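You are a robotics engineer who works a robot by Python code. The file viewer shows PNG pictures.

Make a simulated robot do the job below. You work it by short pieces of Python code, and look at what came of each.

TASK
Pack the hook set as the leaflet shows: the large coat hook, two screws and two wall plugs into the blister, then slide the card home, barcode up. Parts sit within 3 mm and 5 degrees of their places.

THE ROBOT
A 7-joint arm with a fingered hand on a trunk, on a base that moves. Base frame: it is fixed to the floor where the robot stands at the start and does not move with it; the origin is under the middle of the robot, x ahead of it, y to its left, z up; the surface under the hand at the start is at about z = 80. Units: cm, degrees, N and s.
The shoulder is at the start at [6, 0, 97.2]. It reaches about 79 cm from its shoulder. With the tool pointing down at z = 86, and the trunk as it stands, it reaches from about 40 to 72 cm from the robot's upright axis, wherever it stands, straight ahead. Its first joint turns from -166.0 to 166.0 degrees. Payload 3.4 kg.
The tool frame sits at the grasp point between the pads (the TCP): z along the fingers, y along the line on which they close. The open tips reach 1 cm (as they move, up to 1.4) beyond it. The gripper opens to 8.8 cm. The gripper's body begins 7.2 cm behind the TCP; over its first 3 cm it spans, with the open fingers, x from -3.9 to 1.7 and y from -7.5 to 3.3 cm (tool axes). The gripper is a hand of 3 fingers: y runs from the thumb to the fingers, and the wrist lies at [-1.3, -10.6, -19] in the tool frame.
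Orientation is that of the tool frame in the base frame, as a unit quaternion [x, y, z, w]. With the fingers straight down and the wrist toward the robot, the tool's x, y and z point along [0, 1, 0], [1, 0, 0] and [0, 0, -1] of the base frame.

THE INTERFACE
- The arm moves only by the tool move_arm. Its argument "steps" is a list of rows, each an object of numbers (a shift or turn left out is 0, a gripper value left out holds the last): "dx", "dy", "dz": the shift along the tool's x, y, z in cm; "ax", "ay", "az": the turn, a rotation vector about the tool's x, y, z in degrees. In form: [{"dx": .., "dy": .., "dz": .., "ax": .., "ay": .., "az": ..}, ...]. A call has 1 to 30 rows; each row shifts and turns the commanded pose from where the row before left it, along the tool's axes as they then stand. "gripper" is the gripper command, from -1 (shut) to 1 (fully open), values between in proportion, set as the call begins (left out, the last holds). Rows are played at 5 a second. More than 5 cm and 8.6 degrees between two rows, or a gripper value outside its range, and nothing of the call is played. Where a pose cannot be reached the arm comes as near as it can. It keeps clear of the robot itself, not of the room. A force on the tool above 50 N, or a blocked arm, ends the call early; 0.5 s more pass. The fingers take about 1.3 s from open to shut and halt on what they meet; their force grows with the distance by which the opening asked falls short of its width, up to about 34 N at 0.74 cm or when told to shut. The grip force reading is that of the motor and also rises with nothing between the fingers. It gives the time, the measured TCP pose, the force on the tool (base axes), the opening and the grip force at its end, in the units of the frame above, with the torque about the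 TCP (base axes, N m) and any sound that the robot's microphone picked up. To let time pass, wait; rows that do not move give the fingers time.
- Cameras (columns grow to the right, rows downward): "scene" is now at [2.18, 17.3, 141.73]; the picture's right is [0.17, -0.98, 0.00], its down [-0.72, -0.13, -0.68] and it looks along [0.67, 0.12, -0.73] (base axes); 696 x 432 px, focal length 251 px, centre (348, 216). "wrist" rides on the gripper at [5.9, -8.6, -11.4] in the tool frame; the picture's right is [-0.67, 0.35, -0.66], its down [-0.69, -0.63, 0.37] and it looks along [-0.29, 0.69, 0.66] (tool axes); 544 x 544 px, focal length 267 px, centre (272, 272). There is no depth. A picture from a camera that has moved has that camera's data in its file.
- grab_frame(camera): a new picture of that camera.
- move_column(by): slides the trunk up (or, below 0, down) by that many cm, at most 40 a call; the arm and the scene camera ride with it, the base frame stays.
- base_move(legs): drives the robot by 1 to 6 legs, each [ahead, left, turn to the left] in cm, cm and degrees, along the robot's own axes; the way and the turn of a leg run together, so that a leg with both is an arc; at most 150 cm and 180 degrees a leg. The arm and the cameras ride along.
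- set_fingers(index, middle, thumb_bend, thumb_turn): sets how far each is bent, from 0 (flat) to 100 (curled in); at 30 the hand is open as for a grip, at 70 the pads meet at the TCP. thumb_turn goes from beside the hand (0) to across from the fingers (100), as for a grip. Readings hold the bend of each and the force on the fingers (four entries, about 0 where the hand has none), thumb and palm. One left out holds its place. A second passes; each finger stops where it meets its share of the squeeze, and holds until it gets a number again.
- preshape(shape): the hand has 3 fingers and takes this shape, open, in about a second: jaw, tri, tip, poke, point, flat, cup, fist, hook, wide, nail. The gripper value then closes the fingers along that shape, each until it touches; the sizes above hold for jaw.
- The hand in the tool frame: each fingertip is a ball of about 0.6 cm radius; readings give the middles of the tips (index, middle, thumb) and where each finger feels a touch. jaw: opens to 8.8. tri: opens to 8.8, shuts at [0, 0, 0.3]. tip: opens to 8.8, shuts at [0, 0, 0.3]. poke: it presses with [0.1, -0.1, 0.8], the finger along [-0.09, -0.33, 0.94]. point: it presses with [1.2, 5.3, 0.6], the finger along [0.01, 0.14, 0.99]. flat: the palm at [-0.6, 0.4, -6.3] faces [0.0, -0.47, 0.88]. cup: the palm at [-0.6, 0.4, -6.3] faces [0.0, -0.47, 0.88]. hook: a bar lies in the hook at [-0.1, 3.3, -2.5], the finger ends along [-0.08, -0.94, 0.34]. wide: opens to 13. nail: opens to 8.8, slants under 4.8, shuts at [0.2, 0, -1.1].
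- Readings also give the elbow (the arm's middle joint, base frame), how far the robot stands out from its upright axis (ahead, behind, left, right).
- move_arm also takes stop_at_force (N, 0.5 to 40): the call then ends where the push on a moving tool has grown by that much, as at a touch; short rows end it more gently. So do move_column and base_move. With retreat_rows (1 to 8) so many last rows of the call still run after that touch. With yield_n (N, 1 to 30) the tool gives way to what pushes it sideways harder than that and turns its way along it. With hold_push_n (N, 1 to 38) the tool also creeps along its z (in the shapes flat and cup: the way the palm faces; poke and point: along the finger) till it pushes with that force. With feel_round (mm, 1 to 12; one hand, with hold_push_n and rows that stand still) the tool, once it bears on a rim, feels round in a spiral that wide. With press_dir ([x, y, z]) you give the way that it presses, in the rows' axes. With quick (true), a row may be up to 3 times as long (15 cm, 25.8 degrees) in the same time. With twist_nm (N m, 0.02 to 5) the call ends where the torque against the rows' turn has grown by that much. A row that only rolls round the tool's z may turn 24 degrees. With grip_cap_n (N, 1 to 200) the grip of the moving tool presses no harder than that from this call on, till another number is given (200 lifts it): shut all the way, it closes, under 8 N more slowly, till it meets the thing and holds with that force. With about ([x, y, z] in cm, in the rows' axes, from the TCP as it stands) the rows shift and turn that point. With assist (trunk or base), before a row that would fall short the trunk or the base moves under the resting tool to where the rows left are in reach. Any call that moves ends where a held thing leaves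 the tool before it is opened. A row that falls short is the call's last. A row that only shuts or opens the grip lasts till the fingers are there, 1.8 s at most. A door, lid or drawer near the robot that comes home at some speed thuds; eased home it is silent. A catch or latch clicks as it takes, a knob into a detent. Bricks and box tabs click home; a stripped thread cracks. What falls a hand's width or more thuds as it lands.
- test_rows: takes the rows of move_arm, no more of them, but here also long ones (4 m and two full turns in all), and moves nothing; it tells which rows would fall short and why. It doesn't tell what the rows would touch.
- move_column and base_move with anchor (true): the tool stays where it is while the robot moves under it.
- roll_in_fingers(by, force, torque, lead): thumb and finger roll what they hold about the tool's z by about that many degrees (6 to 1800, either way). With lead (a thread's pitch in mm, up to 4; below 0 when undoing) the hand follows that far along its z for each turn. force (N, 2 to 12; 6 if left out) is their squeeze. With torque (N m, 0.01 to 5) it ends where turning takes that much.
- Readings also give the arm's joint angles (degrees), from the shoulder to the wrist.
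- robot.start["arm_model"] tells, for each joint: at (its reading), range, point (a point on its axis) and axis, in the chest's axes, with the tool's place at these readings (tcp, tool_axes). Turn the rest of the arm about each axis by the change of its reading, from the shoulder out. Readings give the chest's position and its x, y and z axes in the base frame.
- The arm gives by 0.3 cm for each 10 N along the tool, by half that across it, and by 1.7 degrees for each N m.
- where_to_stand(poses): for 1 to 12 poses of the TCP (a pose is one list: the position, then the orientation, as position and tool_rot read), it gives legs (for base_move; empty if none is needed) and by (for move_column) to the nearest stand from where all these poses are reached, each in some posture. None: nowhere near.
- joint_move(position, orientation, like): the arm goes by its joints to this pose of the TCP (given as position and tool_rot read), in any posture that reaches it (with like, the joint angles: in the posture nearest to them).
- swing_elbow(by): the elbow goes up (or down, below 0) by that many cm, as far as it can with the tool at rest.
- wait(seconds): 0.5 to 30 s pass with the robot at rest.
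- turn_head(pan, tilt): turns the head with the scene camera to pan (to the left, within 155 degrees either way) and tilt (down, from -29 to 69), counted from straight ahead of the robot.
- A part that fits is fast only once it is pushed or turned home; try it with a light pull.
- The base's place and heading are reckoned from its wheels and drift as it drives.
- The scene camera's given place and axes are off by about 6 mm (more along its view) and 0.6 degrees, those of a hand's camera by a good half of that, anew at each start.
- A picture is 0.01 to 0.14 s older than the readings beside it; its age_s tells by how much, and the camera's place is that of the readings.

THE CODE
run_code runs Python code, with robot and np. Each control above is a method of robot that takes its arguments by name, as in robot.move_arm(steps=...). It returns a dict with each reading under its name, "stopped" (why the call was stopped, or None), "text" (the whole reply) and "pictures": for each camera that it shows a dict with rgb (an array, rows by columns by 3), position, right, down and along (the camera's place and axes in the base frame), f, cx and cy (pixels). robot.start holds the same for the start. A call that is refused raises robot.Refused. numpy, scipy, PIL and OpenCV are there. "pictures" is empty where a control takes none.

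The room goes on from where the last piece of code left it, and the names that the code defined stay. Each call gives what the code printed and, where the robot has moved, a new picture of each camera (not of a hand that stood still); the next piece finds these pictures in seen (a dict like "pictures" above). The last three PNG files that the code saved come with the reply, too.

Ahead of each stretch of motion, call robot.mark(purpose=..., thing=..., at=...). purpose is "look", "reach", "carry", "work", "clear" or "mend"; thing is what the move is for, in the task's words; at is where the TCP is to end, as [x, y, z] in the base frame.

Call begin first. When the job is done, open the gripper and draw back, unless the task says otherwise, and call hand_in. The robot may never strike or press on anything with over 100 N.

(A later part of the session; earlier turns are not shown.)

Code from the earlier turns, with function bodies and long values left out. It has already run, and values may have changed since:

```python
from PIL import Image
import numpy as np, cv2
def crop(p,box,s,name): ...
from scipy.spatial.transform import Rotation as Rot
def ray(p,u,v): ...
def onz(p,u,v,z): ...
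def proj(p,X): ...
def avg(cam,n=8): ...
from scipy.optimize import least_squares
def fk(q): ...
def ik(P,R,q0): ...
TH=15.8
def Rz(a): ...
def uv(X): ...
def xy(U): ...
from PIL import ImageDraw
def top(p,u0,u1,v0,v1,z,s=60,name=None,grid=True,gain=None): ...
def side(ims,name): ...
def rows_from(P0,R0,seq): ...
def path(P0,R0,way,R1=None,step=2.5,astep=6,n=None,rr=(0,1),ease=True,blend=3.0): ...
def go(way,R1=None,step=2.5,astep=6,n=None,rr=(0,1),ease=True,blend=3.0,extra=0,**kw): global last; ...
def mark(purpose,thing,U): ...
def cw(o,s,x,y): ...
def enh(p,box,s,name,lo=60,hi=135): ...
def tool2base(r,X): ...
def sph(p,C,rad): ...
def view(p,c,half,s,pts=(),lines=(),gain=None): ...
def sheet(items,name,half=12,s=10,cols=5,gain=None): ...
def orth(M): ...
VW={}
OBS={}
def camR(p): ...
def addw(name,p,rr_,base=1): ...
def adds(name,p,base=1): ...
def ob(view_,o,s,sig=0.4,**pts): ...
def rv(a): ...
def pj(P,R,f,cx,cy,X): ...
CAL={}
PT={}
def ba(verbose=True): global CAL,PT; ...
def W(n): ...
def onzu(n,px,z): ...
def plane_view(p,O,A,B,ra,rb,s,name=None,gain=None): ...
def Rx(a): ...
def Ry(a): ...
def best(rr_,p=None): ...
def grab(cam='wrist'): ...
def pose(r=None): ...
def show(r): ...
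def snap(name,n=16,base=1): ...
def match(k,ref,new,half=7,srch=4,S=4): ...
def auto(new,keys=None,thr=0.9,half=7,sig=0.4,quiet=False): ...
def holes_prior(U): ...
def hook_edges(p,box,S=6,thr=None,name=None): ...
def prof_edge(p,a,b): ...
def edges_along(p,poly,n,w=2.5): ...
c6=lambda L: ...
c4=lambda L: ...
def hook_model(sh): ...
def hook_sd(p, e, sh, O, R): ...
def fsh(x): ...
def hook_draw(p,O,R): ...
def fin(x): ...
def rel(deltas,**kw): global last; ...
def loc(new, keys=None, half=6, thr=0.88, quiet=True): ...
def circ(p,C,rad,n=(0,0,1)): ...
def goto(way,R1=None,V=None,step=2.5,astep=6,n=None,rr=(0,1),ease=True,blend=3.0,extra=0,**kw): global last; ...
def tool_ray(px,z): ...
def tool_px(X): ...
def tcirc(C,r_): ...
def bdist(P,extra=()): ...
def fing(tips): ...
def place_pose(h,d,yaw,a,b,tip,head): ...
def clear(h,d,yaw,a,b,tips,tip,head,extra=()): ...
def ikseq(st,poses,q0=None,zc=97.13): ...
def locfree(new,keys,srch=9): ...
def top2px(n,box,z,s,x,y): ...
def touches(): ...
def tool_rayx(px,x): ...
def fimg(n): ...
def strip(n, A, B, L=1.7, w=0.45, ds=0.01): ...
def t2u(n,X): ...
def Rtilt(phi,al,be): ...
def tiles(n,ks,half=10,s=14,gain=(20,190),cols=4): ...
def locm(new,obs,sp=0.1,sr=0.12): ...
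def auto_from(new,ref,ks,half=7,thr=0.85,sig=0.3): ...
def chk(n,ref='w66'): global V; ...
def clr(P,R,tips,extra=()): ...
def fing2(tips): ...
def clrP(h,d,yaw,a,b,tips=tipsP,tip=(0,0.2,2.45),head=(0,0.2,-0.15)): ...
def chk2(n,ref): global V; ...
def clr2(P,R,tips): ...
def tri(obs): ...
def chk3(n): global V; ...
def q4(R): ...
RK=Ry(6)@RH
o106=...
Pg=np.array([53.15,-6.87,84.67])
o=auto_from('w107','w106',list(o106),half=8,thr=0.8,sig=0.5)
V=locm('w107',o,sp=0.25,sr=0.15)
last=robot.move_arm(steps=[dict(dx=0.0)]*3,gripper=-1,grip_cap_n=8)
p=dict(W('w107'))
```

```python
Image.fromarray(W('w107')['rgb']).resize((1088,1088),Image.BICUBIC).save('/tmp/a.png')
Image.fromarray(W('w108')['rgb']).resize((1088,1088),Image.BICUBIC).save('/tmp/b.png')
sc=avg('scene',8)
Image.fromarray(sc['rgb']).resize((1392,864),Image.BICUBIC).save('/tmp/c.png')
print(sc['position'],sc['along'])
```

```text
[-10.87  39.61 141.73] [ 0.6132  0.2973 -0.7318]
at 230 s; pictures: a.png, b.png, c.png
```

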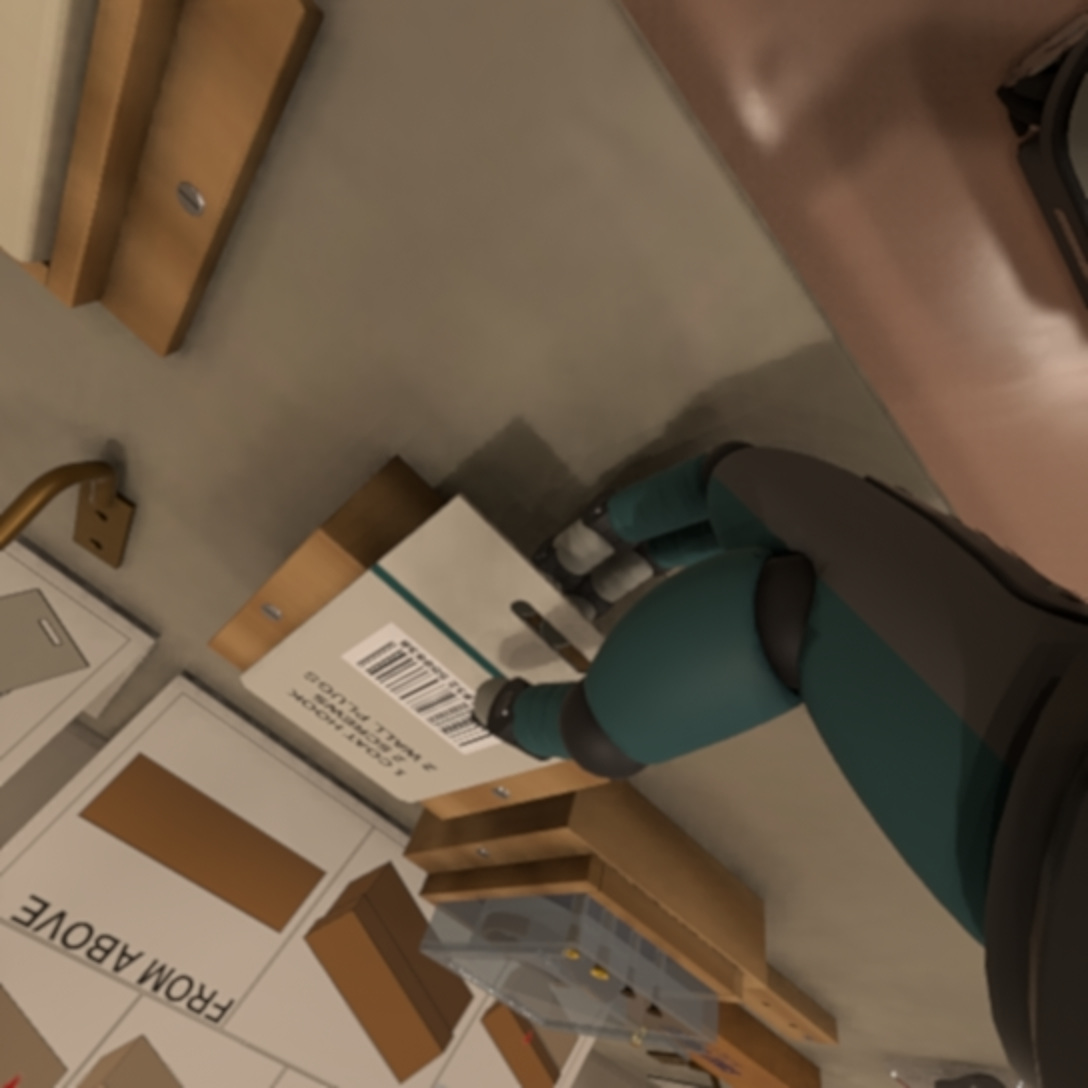

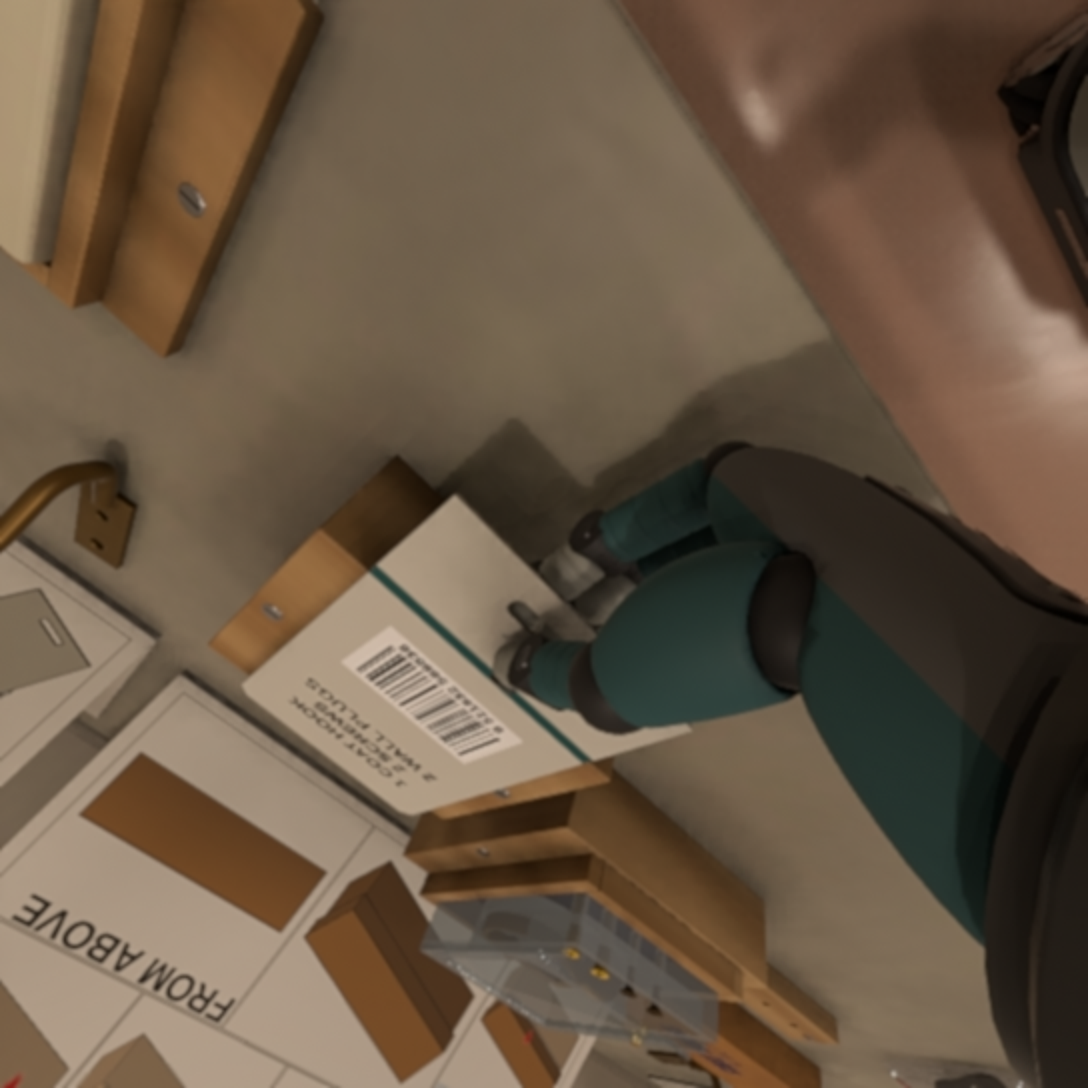

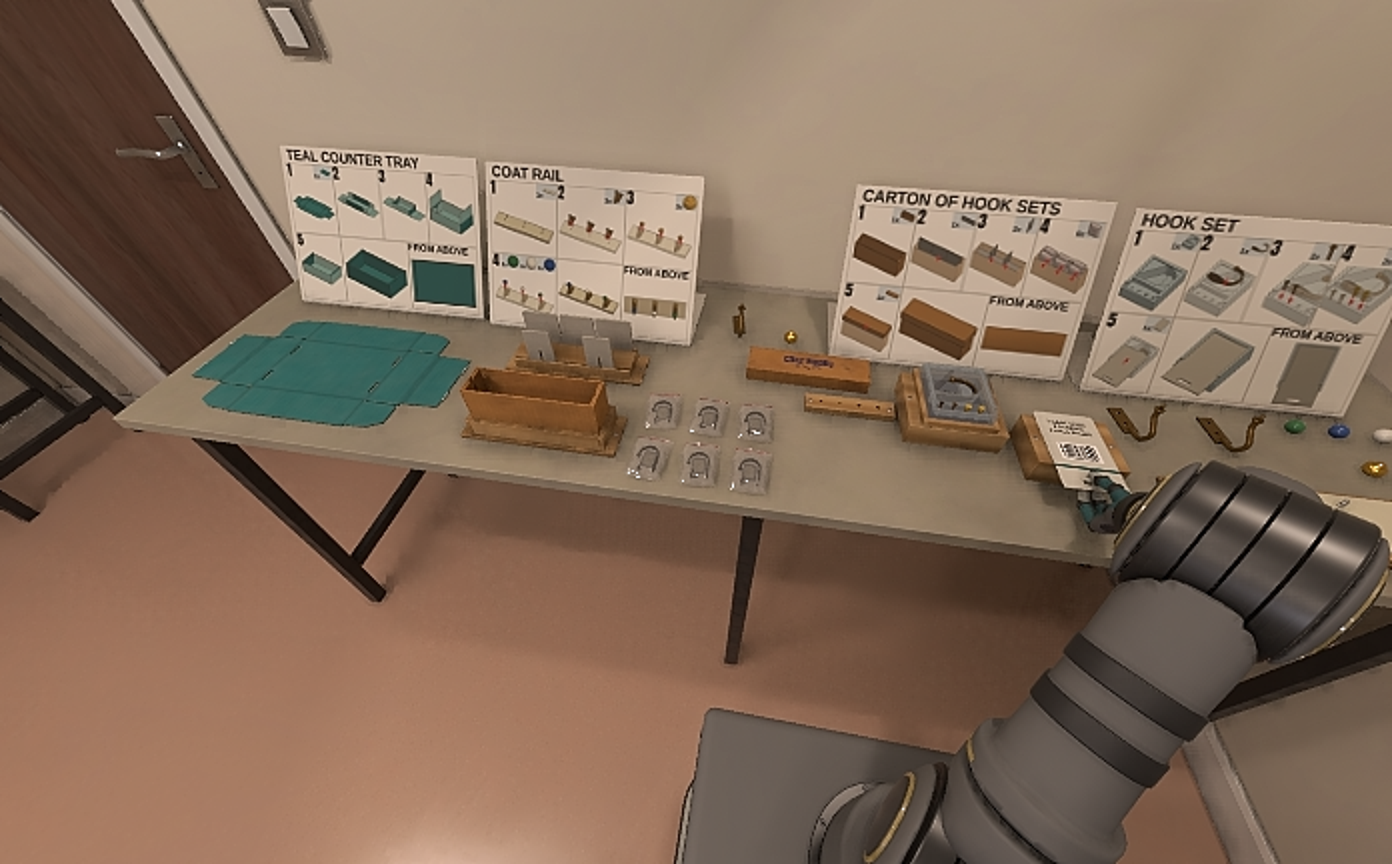

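```python
V7=VW['w107'];V8=VW['w108']
print(V7['tcp'],V8['tcp'])
a=top(W('w107'),50,67,-12.5,-1,84.72,s=55)
b=top(W('w108'),50,67,-12.5,-1,84.72,s=55)
im=Image.new('RGB',(a.width*2,a.height));im.paste(a,(0,0));im.paste(b,(a.width,0));im.save('/tmp/a.png')
```

```text
[53.14117464 -6.74118944 84.65983146] [52.87003204 -6.81969232 84.86094063]
at 230 s; pictures: a.png
```

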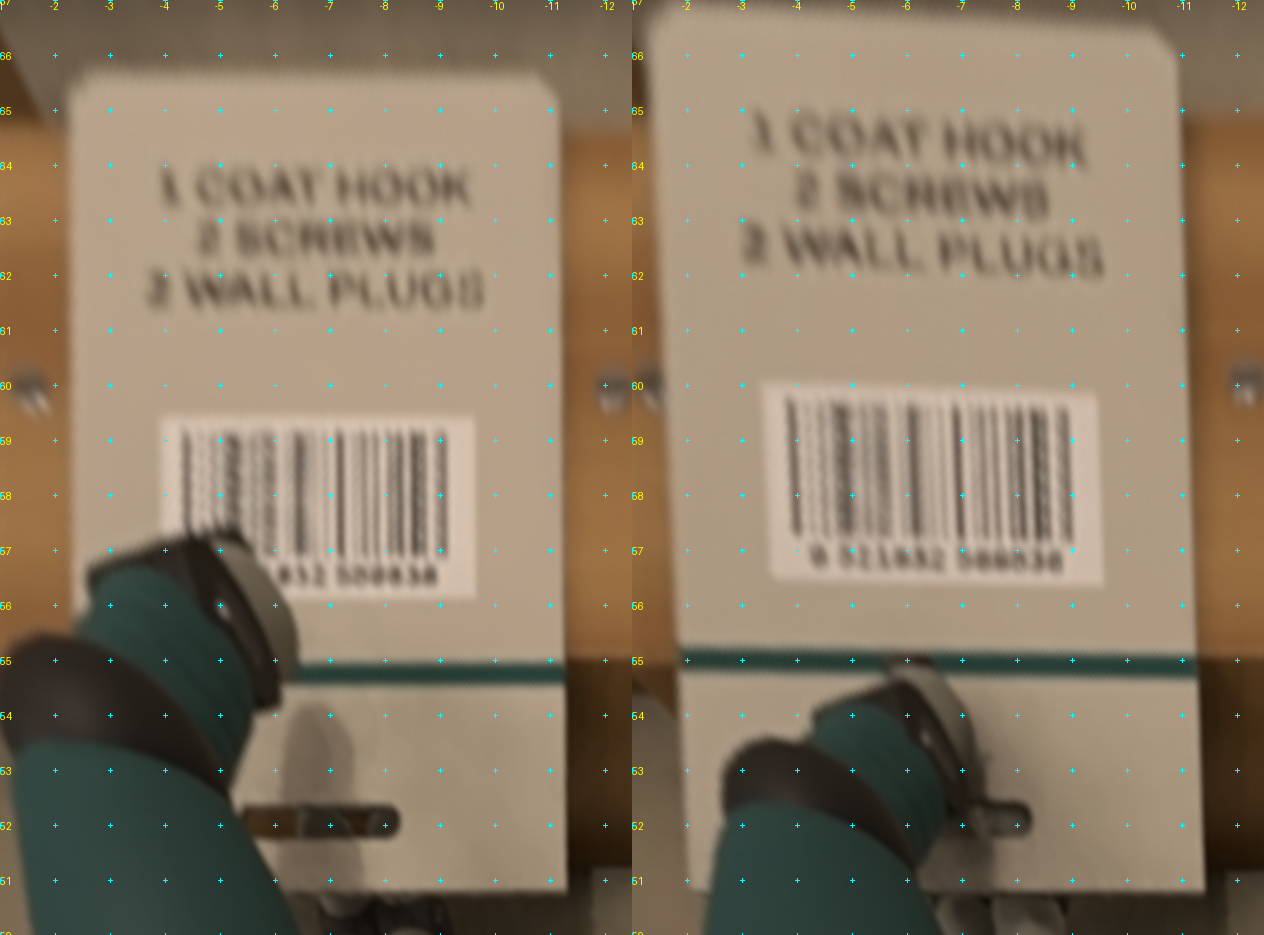

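```python
from scipy.ndimage import map_coordinates, gaussian_filter
def gray(p): return p['rgb'].astype(float)@np.array([.4,.4,.2])
def samp(g,px): return map_coordinates(g,[px[...,1]-0.5,px[...,0]-0.5],order=3,mode='nearest')
def edge_pts(p,X,T,half=3.0,sign=0,minc=8):
    # X: 3D points (base frame) on an edge, T: tangents; returns px of the strongest step across the edge
    g=gray(p);a=proj(p,X);b=proj(p,X+0.05*T);t=(b-a);t/=np.linalg.norm(t,axis=1)[:,None];n=np.c_[-t[:,1],t[:,0]]
    s=np.arange(-half-1,half+1.01,0.25);out=[]
    for i in range(len(X)):
        pr=np.mean([samp(g,a[i]+k*t[i]+s[:,None]*n[i]) for k in(-1,0,1)],0);d=np.gradient(pr,s)
        dd=np.abs(d) if sign==0 else d*sign
        m=(np.abs(s)<=half);j=np.argmax(np.where(m,dd,-1e9))
        w=np.clip(dd-0.4*dd[j],0,None)*(np.abs(s-s[j])<=1.5)
        if dd[j]<minc or w.sum()==0: out.append([np.nan]*4);continue
        s0=(w*s).sum()/w.sum();out.append([*(a[i]+s0*n[i]),*n[i]])
    return np.array(out)
# template lines in w107 (u,v ends)
L0={'right':((51.2,-11.29),(64.6,-11.16)),'left':((57.0,-2.3),(64.6,-2.25)),'lead':((65.68,-3.0),(65.7,-10.4)),'tab':((50.8,-6.7),(50.8,-11.0)),
    'strF':((54.95,-6.7),(54.95,-11.0)),'strN':((54.55,-6.7),(54.55,-11.0)),'labF':((59.43,-4.1),(59.45,-9.4)),'labN':((56.13,-6.7),(56.13,-9.4)),'labR':((56.3,-9.64),(59.2,-9.6)),'labL':((57.6,-3.92),(59.2,-3.9))}
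p=W('w107');ZC=84.72;LT={}
for k,(A,B) in L0.items():
    t=np.linspace(0,1,16)[:,None];U=np.c_[np.array(A)*(1-t)+np.array(B)*t,np.full(16,ZC)];T=np.tile((U[-1]-U[0])/np.linalg.norm(U[-1]-U[0]),(16,1))
    e=edge_pts(p,np.array([xy(x) for x in U]),T@Rz(TH).T,half=1.3,minc=4);e=e[~np.isnan(e[:,0])]
    Q=np.array([onzu('w107',q[:2],ZC) for q in e])
    ax=0 if abs(T[0,0])>.5 else 1
    c=np.polyfit(Q[:,ax],Q[:,1-ax],1);LT[k]=(ax,c,Q)
    print(k,len(Q),'mid',Q.mean(0).round(3),'slope deg',np.degrees(np.arctan(c[0])).round(2),'rms',(Q[:,1-ax]-np.polyval(c,Q[:,ax])).std().round(3))
```

```text
right 16 mid [ 57.898 -11.232  84.72 ] slope deg 0.57 rms 0.011
left 16 mid [60.787 -2.29  84.72 ] slope deg 0.47 rms 0.005
lead 16 mid [65.656 -6.707 84.72 ] slope deg 0.3 rms 0.004
tab 16 mid [50.792 -8.852 84.72 ] slope deg -0.24 rms 0.011
strF 16 mid [54.939 -8.853 84.72 ] slope deg -0.13 rms 0.003
strN 16 mid [54.543 -8.851 84.72 ] slope deg -0.05 rms 0.002
labF 16 mid [59.421 -6.755 84.72 ] slope deg 0.18 rms 0.008
labN 16 mid [56.135 -8.048 84.72 ] slope deg 0.82 rms 0.04
labR 16 mid [57.74  -9.641 84.72 ] slope deg 0.36 rms 0.001
labL 16 mid [58.386 -3.929 84.72 ] slope deg 0.25 rms 0.002
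at 230 s; pictures: none, as the robot has not moved
```

```python
CM={'lead':('a',0.0,(-3.6,3.6)),'tab':('a',-14.87,(-4.2,-2.2)),'tabL':('a',-14.87,(4.0,4.35)),'strF':('a',-10.72,(-4.2,-1.0)),'strN':('a',-11.115,(-4.2,-1.0)),'strFL':('a',-10.72,(2.3,4.2)),'strNL':('a',-11.115,(2.6,4.2)),
    'labF':('a',-6.235,(-2.6,2.6)),'left':('b',4.458,(-12.0,-1.0)),'leftN':('b',4.458,(-14.6,-13.9)),'right':('b',-4.458,(-14.5,-1.0)),'labL':('b',2.852,(-9.3,-6.5)),'labR':('b',-2.858,(-9.3,-6.5))}
def cline(k,n=None):
    t,c,(s0,s1)=CM[k];n=n or max(3,int(abs(s1-s0)*2));s=np.linspace(s0,s1,n)
    return (np.c_[np.full(n,c),s,0*s],np.tile([0,1.,0],(n,1))) if t=='a' else (np.c_[s,np.full(n,c),0*s],np.tile([1.,0,0],(n,1)))
def toolcam(p): 
    q=dict(p);q['position']=CAL['M'];q['right'],q['down'],q['along']=CAL['C'].T;q['f']=267.3;return q
def cardfit(name,C0,R0,keys=None,halfs=(4,2,1.2),verbose=True):
    # pose of the card (origin: middle of the leading edge, top face) in the tool frame
    p=toolcam(W(name));C,R=np.array(C0,float),R0.copy()
    for half in halfs:
        O=[]
        for k in (keys or CM):
            X,T=cline(k);e=edge_pts(p,C+X@R.T,T@R.T,half=half if not k.startswith('str') else min(half,1.5),minc=3)
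            O+=[(k,x,t,q) for x,t,q in zip(X,T,e) if not np.isnan(q[0])]
        X=np.array([o[1] for o in O]);T=np.array([o[2] for o in O]);E=np.array([o[3] for o in O])
        def f(x):
            Rr=R@rv(x[3:]);a=proj(p,C+x[:3]+X@Rr.T);b=proj(p,C+x[:3]+(X+.05*T)@Rr.T);t=b-a;t/=np.linalg.norm(t,axis=1)[:,None]
            return ((E[:,:2]-a)*np.c_[-t[:,1],t[:,0]]).sum(1)/0.2
        s=least_squares(f,np.zeros(6),loss='cauchy');C=C+s.x[:3];R=R@rv(s.x[3:])
    r=s.fun*0.2
    if verbose: print(name,'n',len(r),{k:np.round(np.median([x for x,o in zip(r,O) if o[0]==k]),2).item() for k in dict.fromkeys(o[0] for o in O)})
    return C,R
def cardw(name,C,R):
    V=VW[name];Cw=V['tcp']+V['Rt']@C;Rw=V['Rt']@R
    e=Rot.from_matrix(Rw).as_euler('ZYX',degrees=True)
    print(name,'lead mid',Cw.round(2),'yaw %.2f nose-up %.2f left-up %.2f'%(e[0],-e[1],e[2]),'corners L',(Cw+Rw@[0,4.46,0]).round(2),'R',(Cw+Rw@[0,-4.46,0]).round(2),'tab',(Cw+Rw@[-14.87,0,0]).round(2));return Cw,Rw
def carddraw(name,C,R,fn,s=2):
    p=toolcam(W(name));im=Image.fromarray(p['rgb']).resize((544*s,544*s),Image.BICUBIC);d=ImageDraw.Draw(im)
    for k in CM:
        for q in proj(p,C+cline(k)[0]@R.T)*s: d.ellipse([q[0]-1,q[1]-1,q[0]+1,q[1]+1],fill=(255,0,0))
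    im.save(fn)
C7=V7['Rt'].T@(np.array([65.656,-6.707,84.72])-V7['tcp']);R7=V7['Rt'].T@Rz(0.3)
C7,R7=cardfit('w107',C7,R7,keys=['lead','tab','strF','strN','labF','right','labR','left','labL'],halfs=(1.2,1.2));cardw('w107',C7,R7)
for k in o: OBS[k]['w107']=o[k]
o108=auto_from('w108','w107',list(o),half=7,thr=0.85);V8=locm('w108',o108,sp=0.25,sr=0.15)
# first guess from the rectified picture
Rg=V8['Rt'].T@Rz(0.3)@Ry(-2)@Rx(1.5);Cg=V8['Rt'].T@(np.array([65.65,-6.7,85.15])-V8['tcp'])
C8,R8=cardfit('w108',Cg,Rg);cardw('w108',C8,R8);carddraw('w108',C8,R8,'/tmp/a.png')
print(C8,R8)
```

```text
w107 n 95 {'lead': -0.0, 'tab': -0.13, 'strF': 0.01, 'strN': 0.0, 'labF': 0.09, 'right': -0.02, 'labR': 0.0, 'left': 0.02, 'labL': 0.05}
w107 lead mid [65.69 -6.7  84.71] yaw 0.51 nose-up 0.09 left-up 0.28 corners L [65.65 -2.24 84.73] R [ 65.73 -11.16  84.69] tab [50.82 -6.83 84.68]
w108 tcp [53.14 -6.73 84.66] cost 11.3 corr [ 0.24  0.16 -0.2   0.25  0.19 -0.08] {'jigSR': [-0.3, 0.4], 'p2h': [1.0, 0.3], 'p1h': [-0.3, -0.1], 's2h': [0.2, -1.5], 'bkSR': [-0.1, -0.0]}
w108 n 111 {'lead': 0.02, 'tab': -0.0, 'tabL': 0.21, 'strF': 0.01, 'strN': -0.04, 'strFL': -0.07, 'strNL': -0.06, 'labF': 0.01, 'left': 0.03, 'leftN': -0.12, 'right': -0.0, 'labL': 0.07, 'labR': -0.05}
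w108 lead mid [65.72 -6.45 85.  ] yaw 1.66 nose-up 0.91 left-up 2.39 corners L [65.58 -2.   85.19] R [ 65.85 -10.9   84.82] tab [50.85 -6.88 84.77]
[-0.33589297 -1.65382282 12.4666591 ] [[-0.03304987 -0.99877343  0.03686925]
 [-0.12019924 -0.03264961 -0.99221275]
 [ 0.9921995  -0.03722416 -0.11897274]]
at 230 s; pictures: a.png
```

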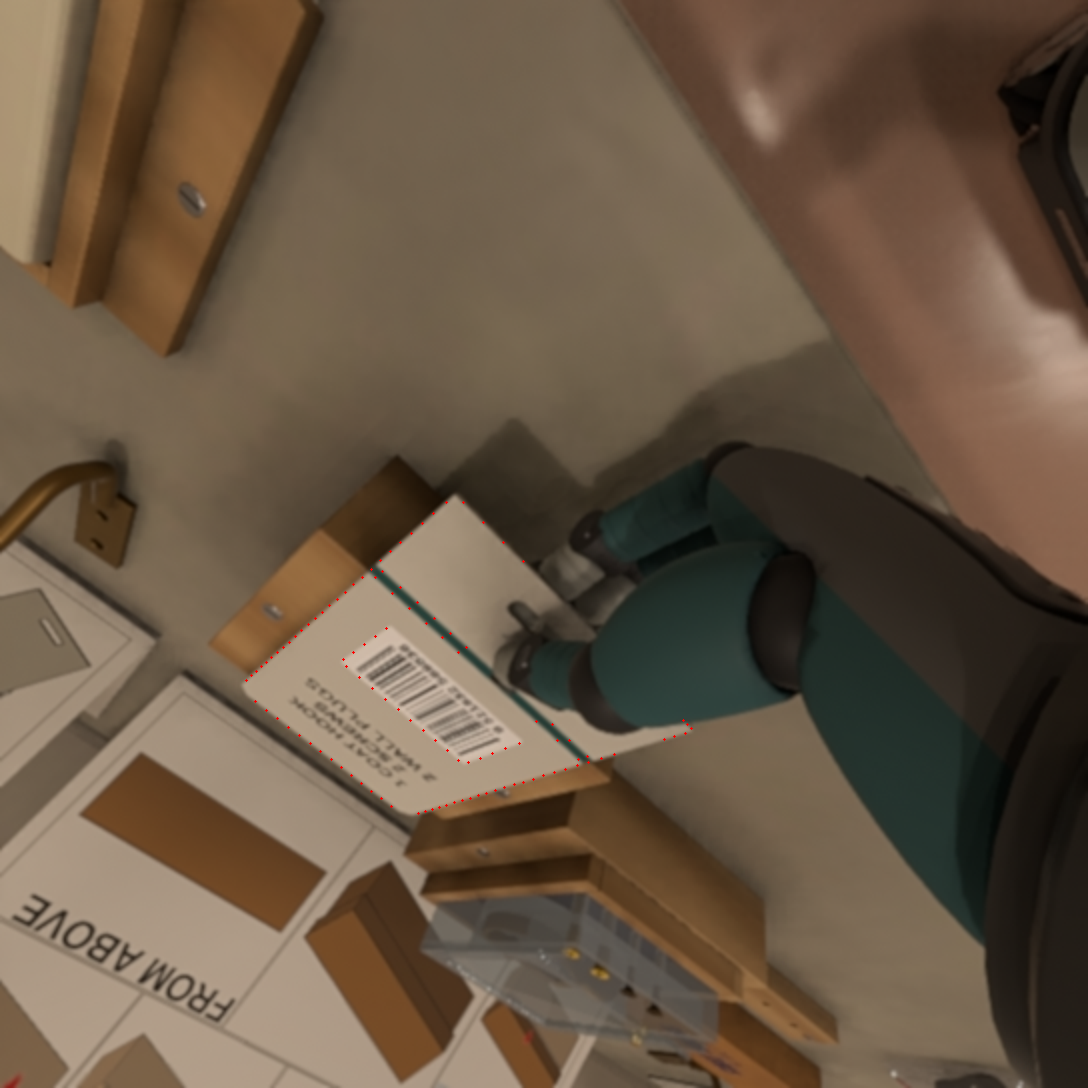

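```python
mark('carry','card',[49.0,9.7,87.5])
goto([[53.1,-6.73,87.0],[50.3,-5.2,88.8]],RK,V=V8,step=1.0,blend=1.5,extra=2)
snap('w109',12)
C9,R9=cardfit('w109',C8,R8,halfs=(6,3,1.5,1.2));cardw('w109',C9,R9);carddraw('w109',C9,R9,'/tmp/a.png')
print(C9,Rot.from_matrix(R8.T@R9).as_rotvec(degrees=True))
```

```text
t 232.1 uvz [50.17 -5.28 88.9 ] rot vs down [-120.5    0.2  133.6] F [-0.1  0.3 -0.1] T [-0.01, 0.0, 0.0] gap 0.0 grip 8.6 stopped None
  tips [[0.63, 0.57, 0.27], [-0.55, 0.45, 0.38], [0.02, -0.52, 0.22]] ff [3.3, 4.5, 0.1, 0.0, 7.8, 0.0] q [28.7, 26.0, -18.5, 106.6, 79.7, 38.2, 74.6] chest z 97.02
  >> mean force: [-0.02, -0.26, 0.28]
  >> touch: [[0.77, 0.21, 0.17], [-0.5, -0.06, 0.23], [-0.01, 0.01, 0.31]]
w109 n 110 {'lead': -0.06, 'tab': 0.02, 'tabL': 0.25, 'strF': -0.0, 'strN': -0.03, 'strFL': -0.15, 'strNL': -0.04, 'labF': 0.06, 'left': -0.07, 'leftN': 0.1, 'right': 0.03, 'labL': 0.17, 'labR': -0.04}
w109 lead mid [62.7  -5.39 88.64] yaw -0.03 nose-up -1.92 left-up 5.55 corners L [62.72 -0.95 89.07] R [62.69 -9.83 88.21] tab [47.84 -5.38 89.14]
[ 0.07706073 -1.02796865 12.49065065] [ 3.51089106  2.81204358 -1.96028413]
at 232 s; pictures: scene, wrist, a.png
```

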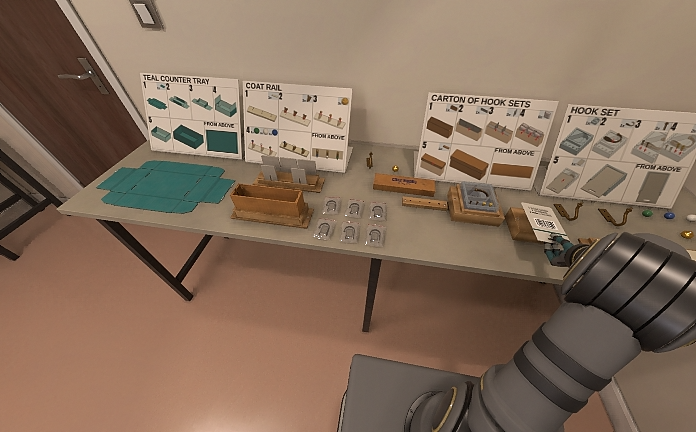

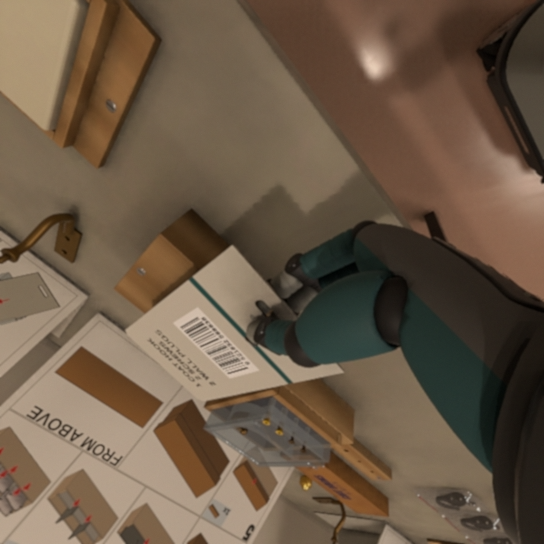

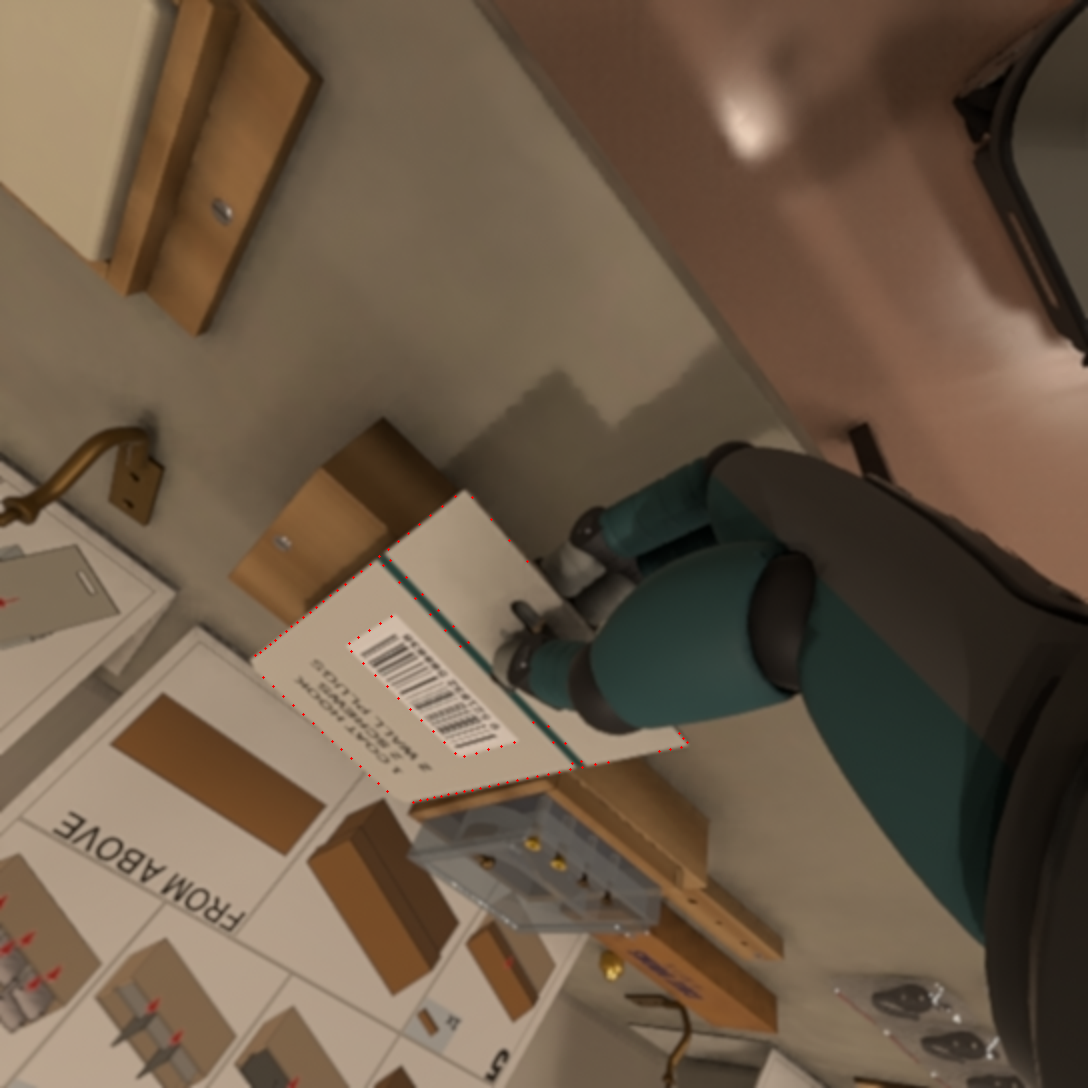

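```python
def tool_for(lead,yaw,nose,roll,C,R):
    Rw=Rz(yaw)@Ry(-nose)@Rx(roll);Rt=Rw@R.T;return np.array(lead)-Rt@C,Rt
OFF=np.array([0.22,0.05,-0.15])
Pt,Rt=tool_for([60.3,9.72,87.95],0.3,-1.0,0,C9,R9);print(Pt,Rot.from_matrix(Rt@RK.T).as_rotvec(degrees=True))
P0,R0=pose()
rows=rows_from(P0,R0,path(P0,R0,[[47.8,0.5,89.0],Pt-OFF],Rt,step=1.8,blend=4))
print(len(rows),robot.test_rows(steps=rows)['text'])
mark('carry','card',Pt)
goto([[47.8,0.5,89.0],Pt-OFF],Rt,step=1.8,blend=4,extra=2)
snap('w110',16)
C10,R10=cardfit('w110',C9,R9,halfs=(6,3,1.5,1.2));cardw('w110',C10,R10);carddraw('w110',C10,R10,'/tmp/a.png')
print(C10,Rot.from_matrix(R9.T@R10).as_rotvec(degrees=True))
```

```text
[47.76699906  9.74300907 87.99867904] [-5.57297066 -1.04956316  0.32074988]
9 every row is in reach
fingertips at the last pose, as now bent (base frame): [[43.4, 21.5, 87.4], [43.1, 22.8, 87.5], [43.2, 22.2, 88.5]]
t 234.9 uvz [47.36  9.5  87.94] rot vs down [ 118.6   -5.8 -129.5] F [-0.5  0.4  0.5] T [-0.01, 0.03, 0.0] gap 0.0 grip 7.6 stopped None
  tips [[0.63, 0.57, 0.27], [-0.84, 0.43, 0.33], [0.02, -0.52, 0.22]] ff [3.5, 4.0, 0.0, 0.0, 7.2, 0.0] q [16.1, 6.8, -9.7, 136.1, 118.8, 18.8, 38.7] chest z 97.02
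  >> mean force: [-0.15, 0.2, -0.21]
  >> touch: [[0.75, 0.13, 0.23], [-0.76, -0.02, 0.26], [0.05, -0.16, 0.21]]
w110 n 110 {'lead': -0.02, 'tab': 0.18, 'tabL': 0.17, 'strF': -0.08, 'strN': 0.02, 'strFL': -0.24, 'strNL': -0.05, 'labF': -0.1, 'left': -0.07, 'leftN': 0.06, 'right': 0.11, 'labL': 0.05, 'labR': -0.06}
w110 lead mid [59.86 10.51 87.49] yaw 4.88 nose-up -2.80 left-up 3.69 corners L [59.49 14.95 87.77] R [60.22  6.08 87.2 ] tab [45.06  9.25 88.22]
[-0.91598686 -0.73721952 12.48625694] [3.63298676 1.86540027 4.19122763]
at 235 s; pictures: scene, wrist, a.png
```

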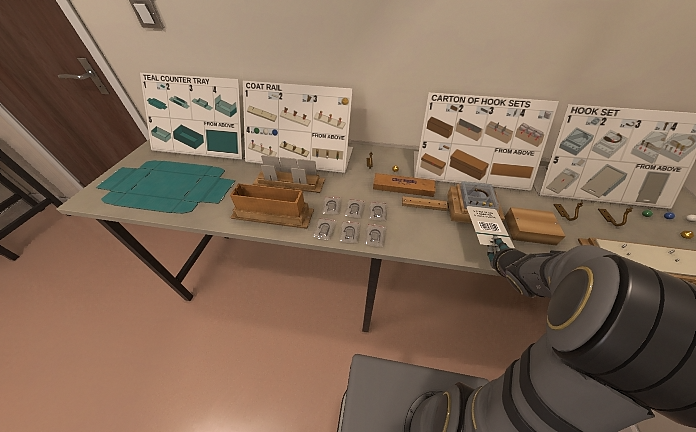

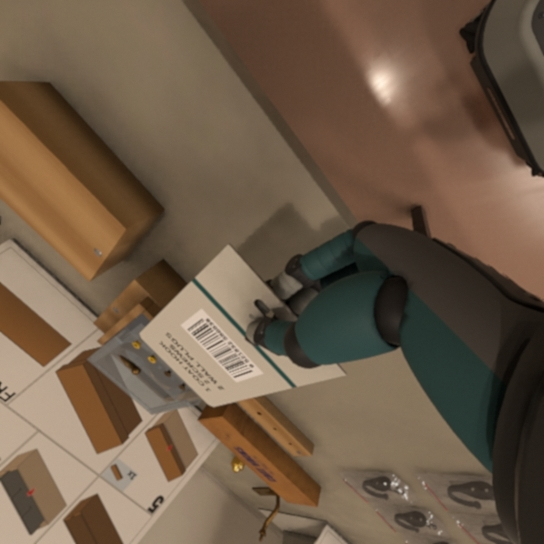

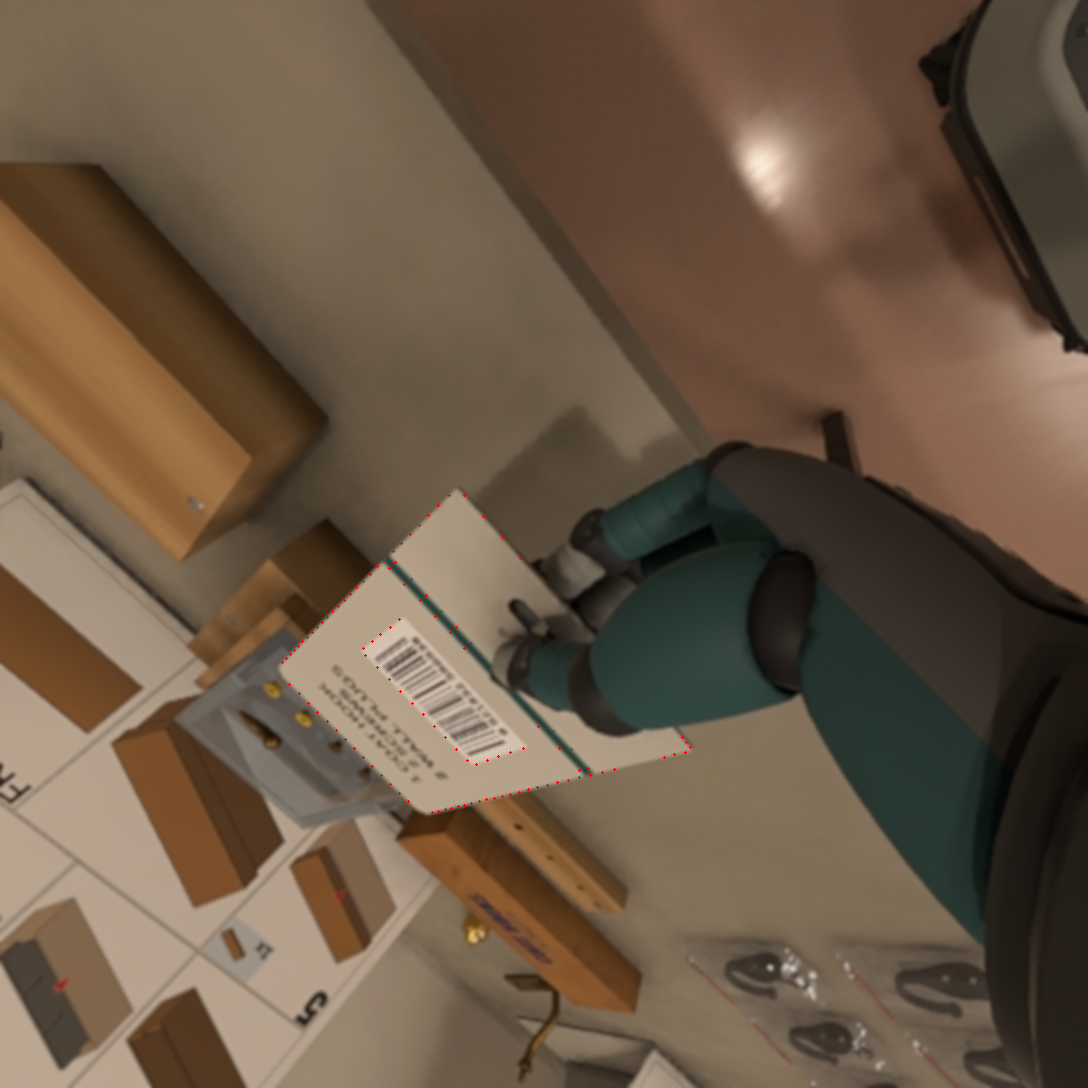

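```python
snap('w111',20)
C11,R11=cardfit('w111',C10,R10,halfs=(3,1.5,1.2));cardw('w111',C11,R11)
print(C11,Rot.from_matrix(R10.T@R11).as_rotvec(degrees=True))
VW['w111']['tcp']
ks=['p2h','p1h','s2h','s1h','jigSR','bkSR','bkSL','blFL','blFR','red','d1','d2','d3','d4','d5','hoSL','o1','o2','lidNL','lidNR']
tiles('w111',ks,half=10,s=12,cols=5).save('/tmp/a.png')
view(W('w111'),(155,365),75,7,gain=(20,200)).save('/tmp/b.png')
```

```text
w111 n 110 {'lead': -0.01, 'tab': 0.18, 'tabL': 0.2, 'strF': -0.08, 'strN': 0.02, 'strFL': -0.24, 'strNL': -0.05, 'labF': -0.11, 'left': -0.07, 'leftN': 0.05, 'right': 0.11, 'labL': 0.04, 'labR': -0.05}
w111 lead mid [59.85 10.51 87.49] yaw 4.88 nose-up -2.80 left-up 3.68 corners L [59.49 14.95 87.77] R [60.22  6.08 87.2 ] tab [45.06  9.25 88.22]
[-0.91576386 -0.73764374 12.48560528] [-0.00699709 -0.00163566 -0.00148596]
at 235 s; pictures: a.png, b.png
```

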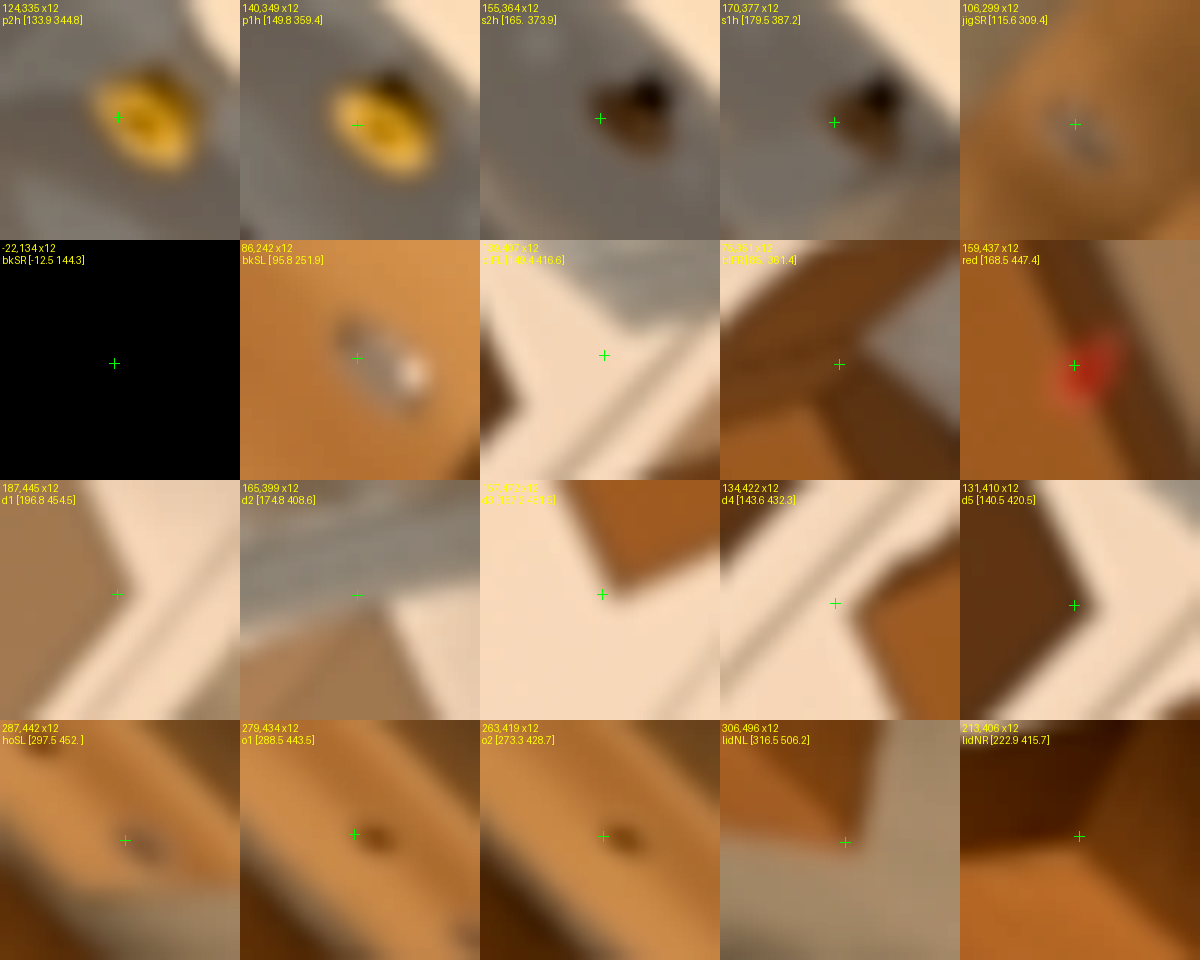

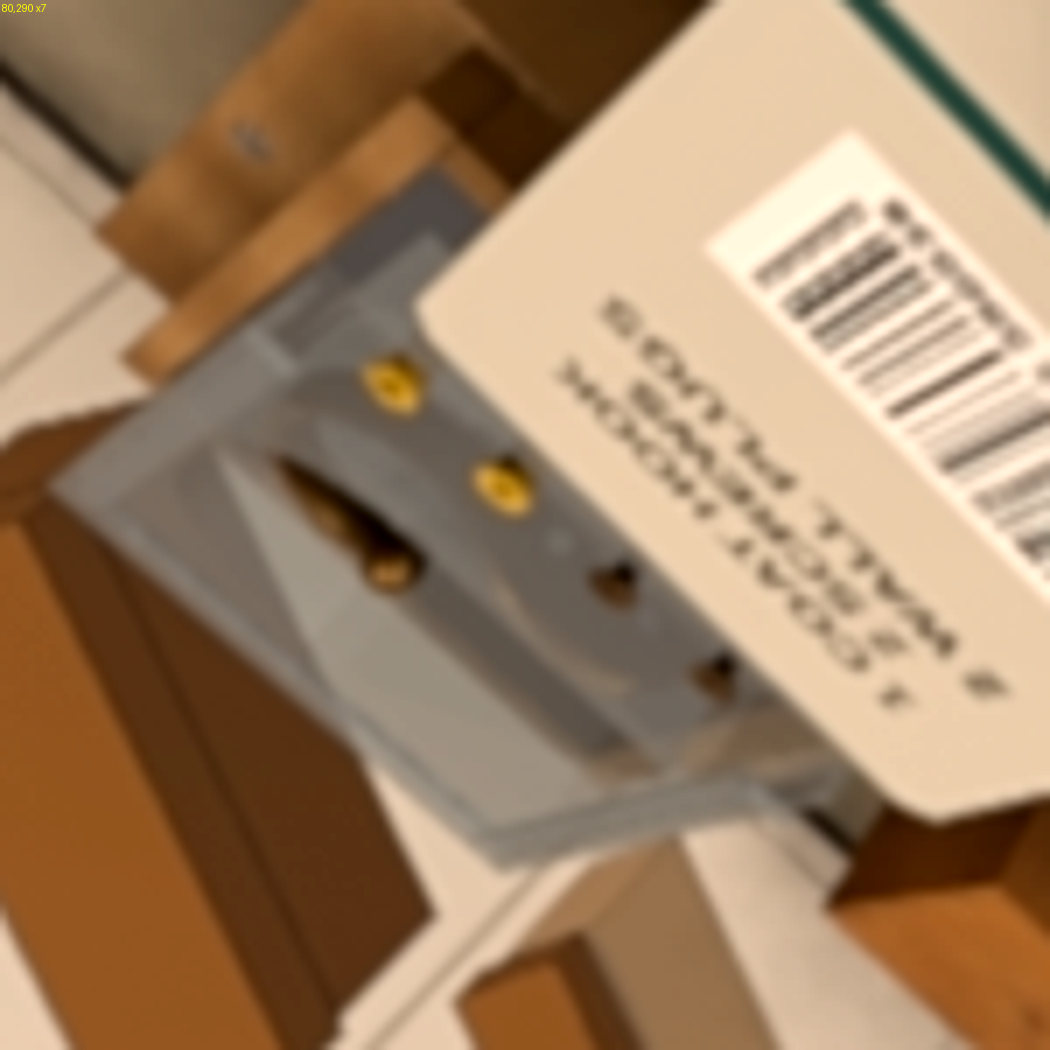

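```python
d3=proj(W('w111'),np.array([xy(PT['d3'])]))[0]
o111={'p2h':(135.83,345.4,.4),'p1h':(151.83,359.9,.4),'s2h':(167.3,374.5,.6),'s1h':(181.7,387.8,.6),'jigSR':(116.25,310.4,.5),'bkSL':(97.75,252.4,.4),'red':(169.7,448.0,.5),'d1':(198.7,454.2,.5),'d3':(d3[0]+1.5,d3[1]+.5,.5),'d4':(144.6,432.8,.5),'d5':(142.8,420.7,.5),'hoSL':(298.9,452.25,.5),'o1':(290.25,443.9,.4),'o2':(274.8,428.9,.4)}
V=locm('w111',o111,sp=0.3,sr=0.2)
for k in o111: OBS.setdefault(k,{})['w111']=o111[k]
cardw('w111',C11,R11)
top(W('w111'),58,73,3,16.5,87.3,s=65,name='/tmp/a.png',gain=(40,190))
print(list(VW)[-40:])
for n in list(VW)[-40:]: print(n,VW[n]['tcp'].round(1),uv(W(n)['position']).round(1))
```

```text
w111 tcp [47.5   9.36 87.97] cost 5.2 corr [ 0.17 -0.1   0.03  0.07  0.03 -0.04] {'p2h': [-0.0, -0.0], 'p1h': [0.1, -0.1], 's2h': [0.3, 0.0], 's1h': [0.2, 0.0], 'jigSR': [-1.0, 0.5], 'bkSL': [0.0, -0.1], 'red': [-0.3, 0.2], 'd1': [0.5, -0.6], 'd3': [0.0, 0.1], 'd4': [-0.4, 0.1], 'd5': [0.9, -0.2], 'hoSL': [-0.2, 0.0], 'o1': [0.1, 0.2], 'o2': [-0.1, -0.1]}
w111 lead mid [59.99 10.36 87.52] yaw 4.84 nose-up -2.80 left-up 3.76 corners L [59.63 14.8  87.81] R [60.35  5.93 87.23] tab [45.19  9.11 88.24]
['w72', 'w73', 'w74', 'w75', 'w76', 'w77', 'w78', 'w79', 'w80', 'w81', 'w82', 'w83', 'w84', 'w85', 'w86', 'w87', 'w88', 'w89', 'w90', 'w91', 'w92', 'w93', 'w94', 'w95', 'w96', 'w97', 'w98', 'w99', 'w100', 'w101', 'w102', 'w103', 'w104', 'w105', 'w106', 'w107', 'w108', 'w109', 'w110', 'w111']
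w72 [62.9 11.2 89.8] [ 60.5  21.2 100.9]
w73 [65.8 24.4 84.4] [61.8 33.8 95.5]
w74 [65.9 24.2 82.7] [61.8 33.5 93.8]
w75 [65.9 24.2 82.7] [61.8 33.5 93.8]
w76 [65.9 24.2 82.7] [61.8 33.6 93.9]
w77 [66.1 24.2 82.7] [62.  33.6 93.9]
w78 [66.  24.2 82.8] [62.  33.5 93.9]
w79 [66.  24.2 82.8] [62.  33.6 93.9]
w80 [66.2 24.4 84.5] [62.1 33.8 95.7]
w81 [66.2 24.4 84.5] [62.1 33.8 95.7]
w82 [63.1  8.9 89.1] [ 59.4  18.3 100.4]
w83 [63.1  8.9 88.4] [59.4 18.3 99.7]
w84 [63.1  9.1 87.8] [59.3 18.4 99.1]
w85 [63.1  8.8 87.9] [59.3 18.2 99.1]
w86 [63.2  8.8 87.2] [59.4 18.2 98.5]
w87 [63.2  9.1 87.3] [59.4 18.5 98.6]
w88 [63.2  9.1 89.7] [ 59.5  18.4 101. ]
w89 [66.1 21.2 84.3] [55.9 22.  95.5]
w90 [65.9 21.2 82.6] [55.7 22.  93.8]
w91 [66.1 21.  82.8] [56.  21.8 94. ]
w92 [66.1 21.  82.8] [56.  21.8 94. ]
w93 [66.1 21.  82.6] [55.9 21.8 93.8]
w94 [66.1 21.2 84.6] [56.  22.  95.8]
w95 [62.9  7.  88.7] [52.7  7.9 99.8]
w96 [62.9  7.  88.2] [52.7  8.  99.3]
w97 [63.   6.9 87.7] [52.8  7.8 98.7]
w98 [62.9  6.8 87.3] [52.7  7.7 98.4]
w99 [62.9  7.  87.5] [52.7  8.  98.6]
w100 [62.9  7.2 89.7] [ 52.7   8.2 100.8]
w101 [61.8 10.1 88.8] [60.3 20.1 99.9]
w102 [62.1  9.8 87.3] [60.5 19.7 98.5]
w103 [62.3 10.1 87.2] [60.8 20.1 98.5]
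w104 [62.1  9.8 89.4] [ 60.5  19.7 100.6]
w105 [48.4  9.8 89.4] [ 46.9  19.7 100.7]
w106 [48.  -6.9 84.9] [ 37.8 -12.9  94.2]
w107 [53.1 -6.7 84.7] [ 42.9 -12.7  94. ]
w108 [53.1 -6.7 84.7] [ 42.9 -12.7  94. ]
w109 [50.2 -5.3 88.9] [ 39.9 -11.2  98.2]
w110 [47.4  9.5 87.9] [37.   4.3 97.6]
w111 [47.5  9.4 88. ] [37.1  4.2 97.7]
at 235 s; pictures: a.png
```

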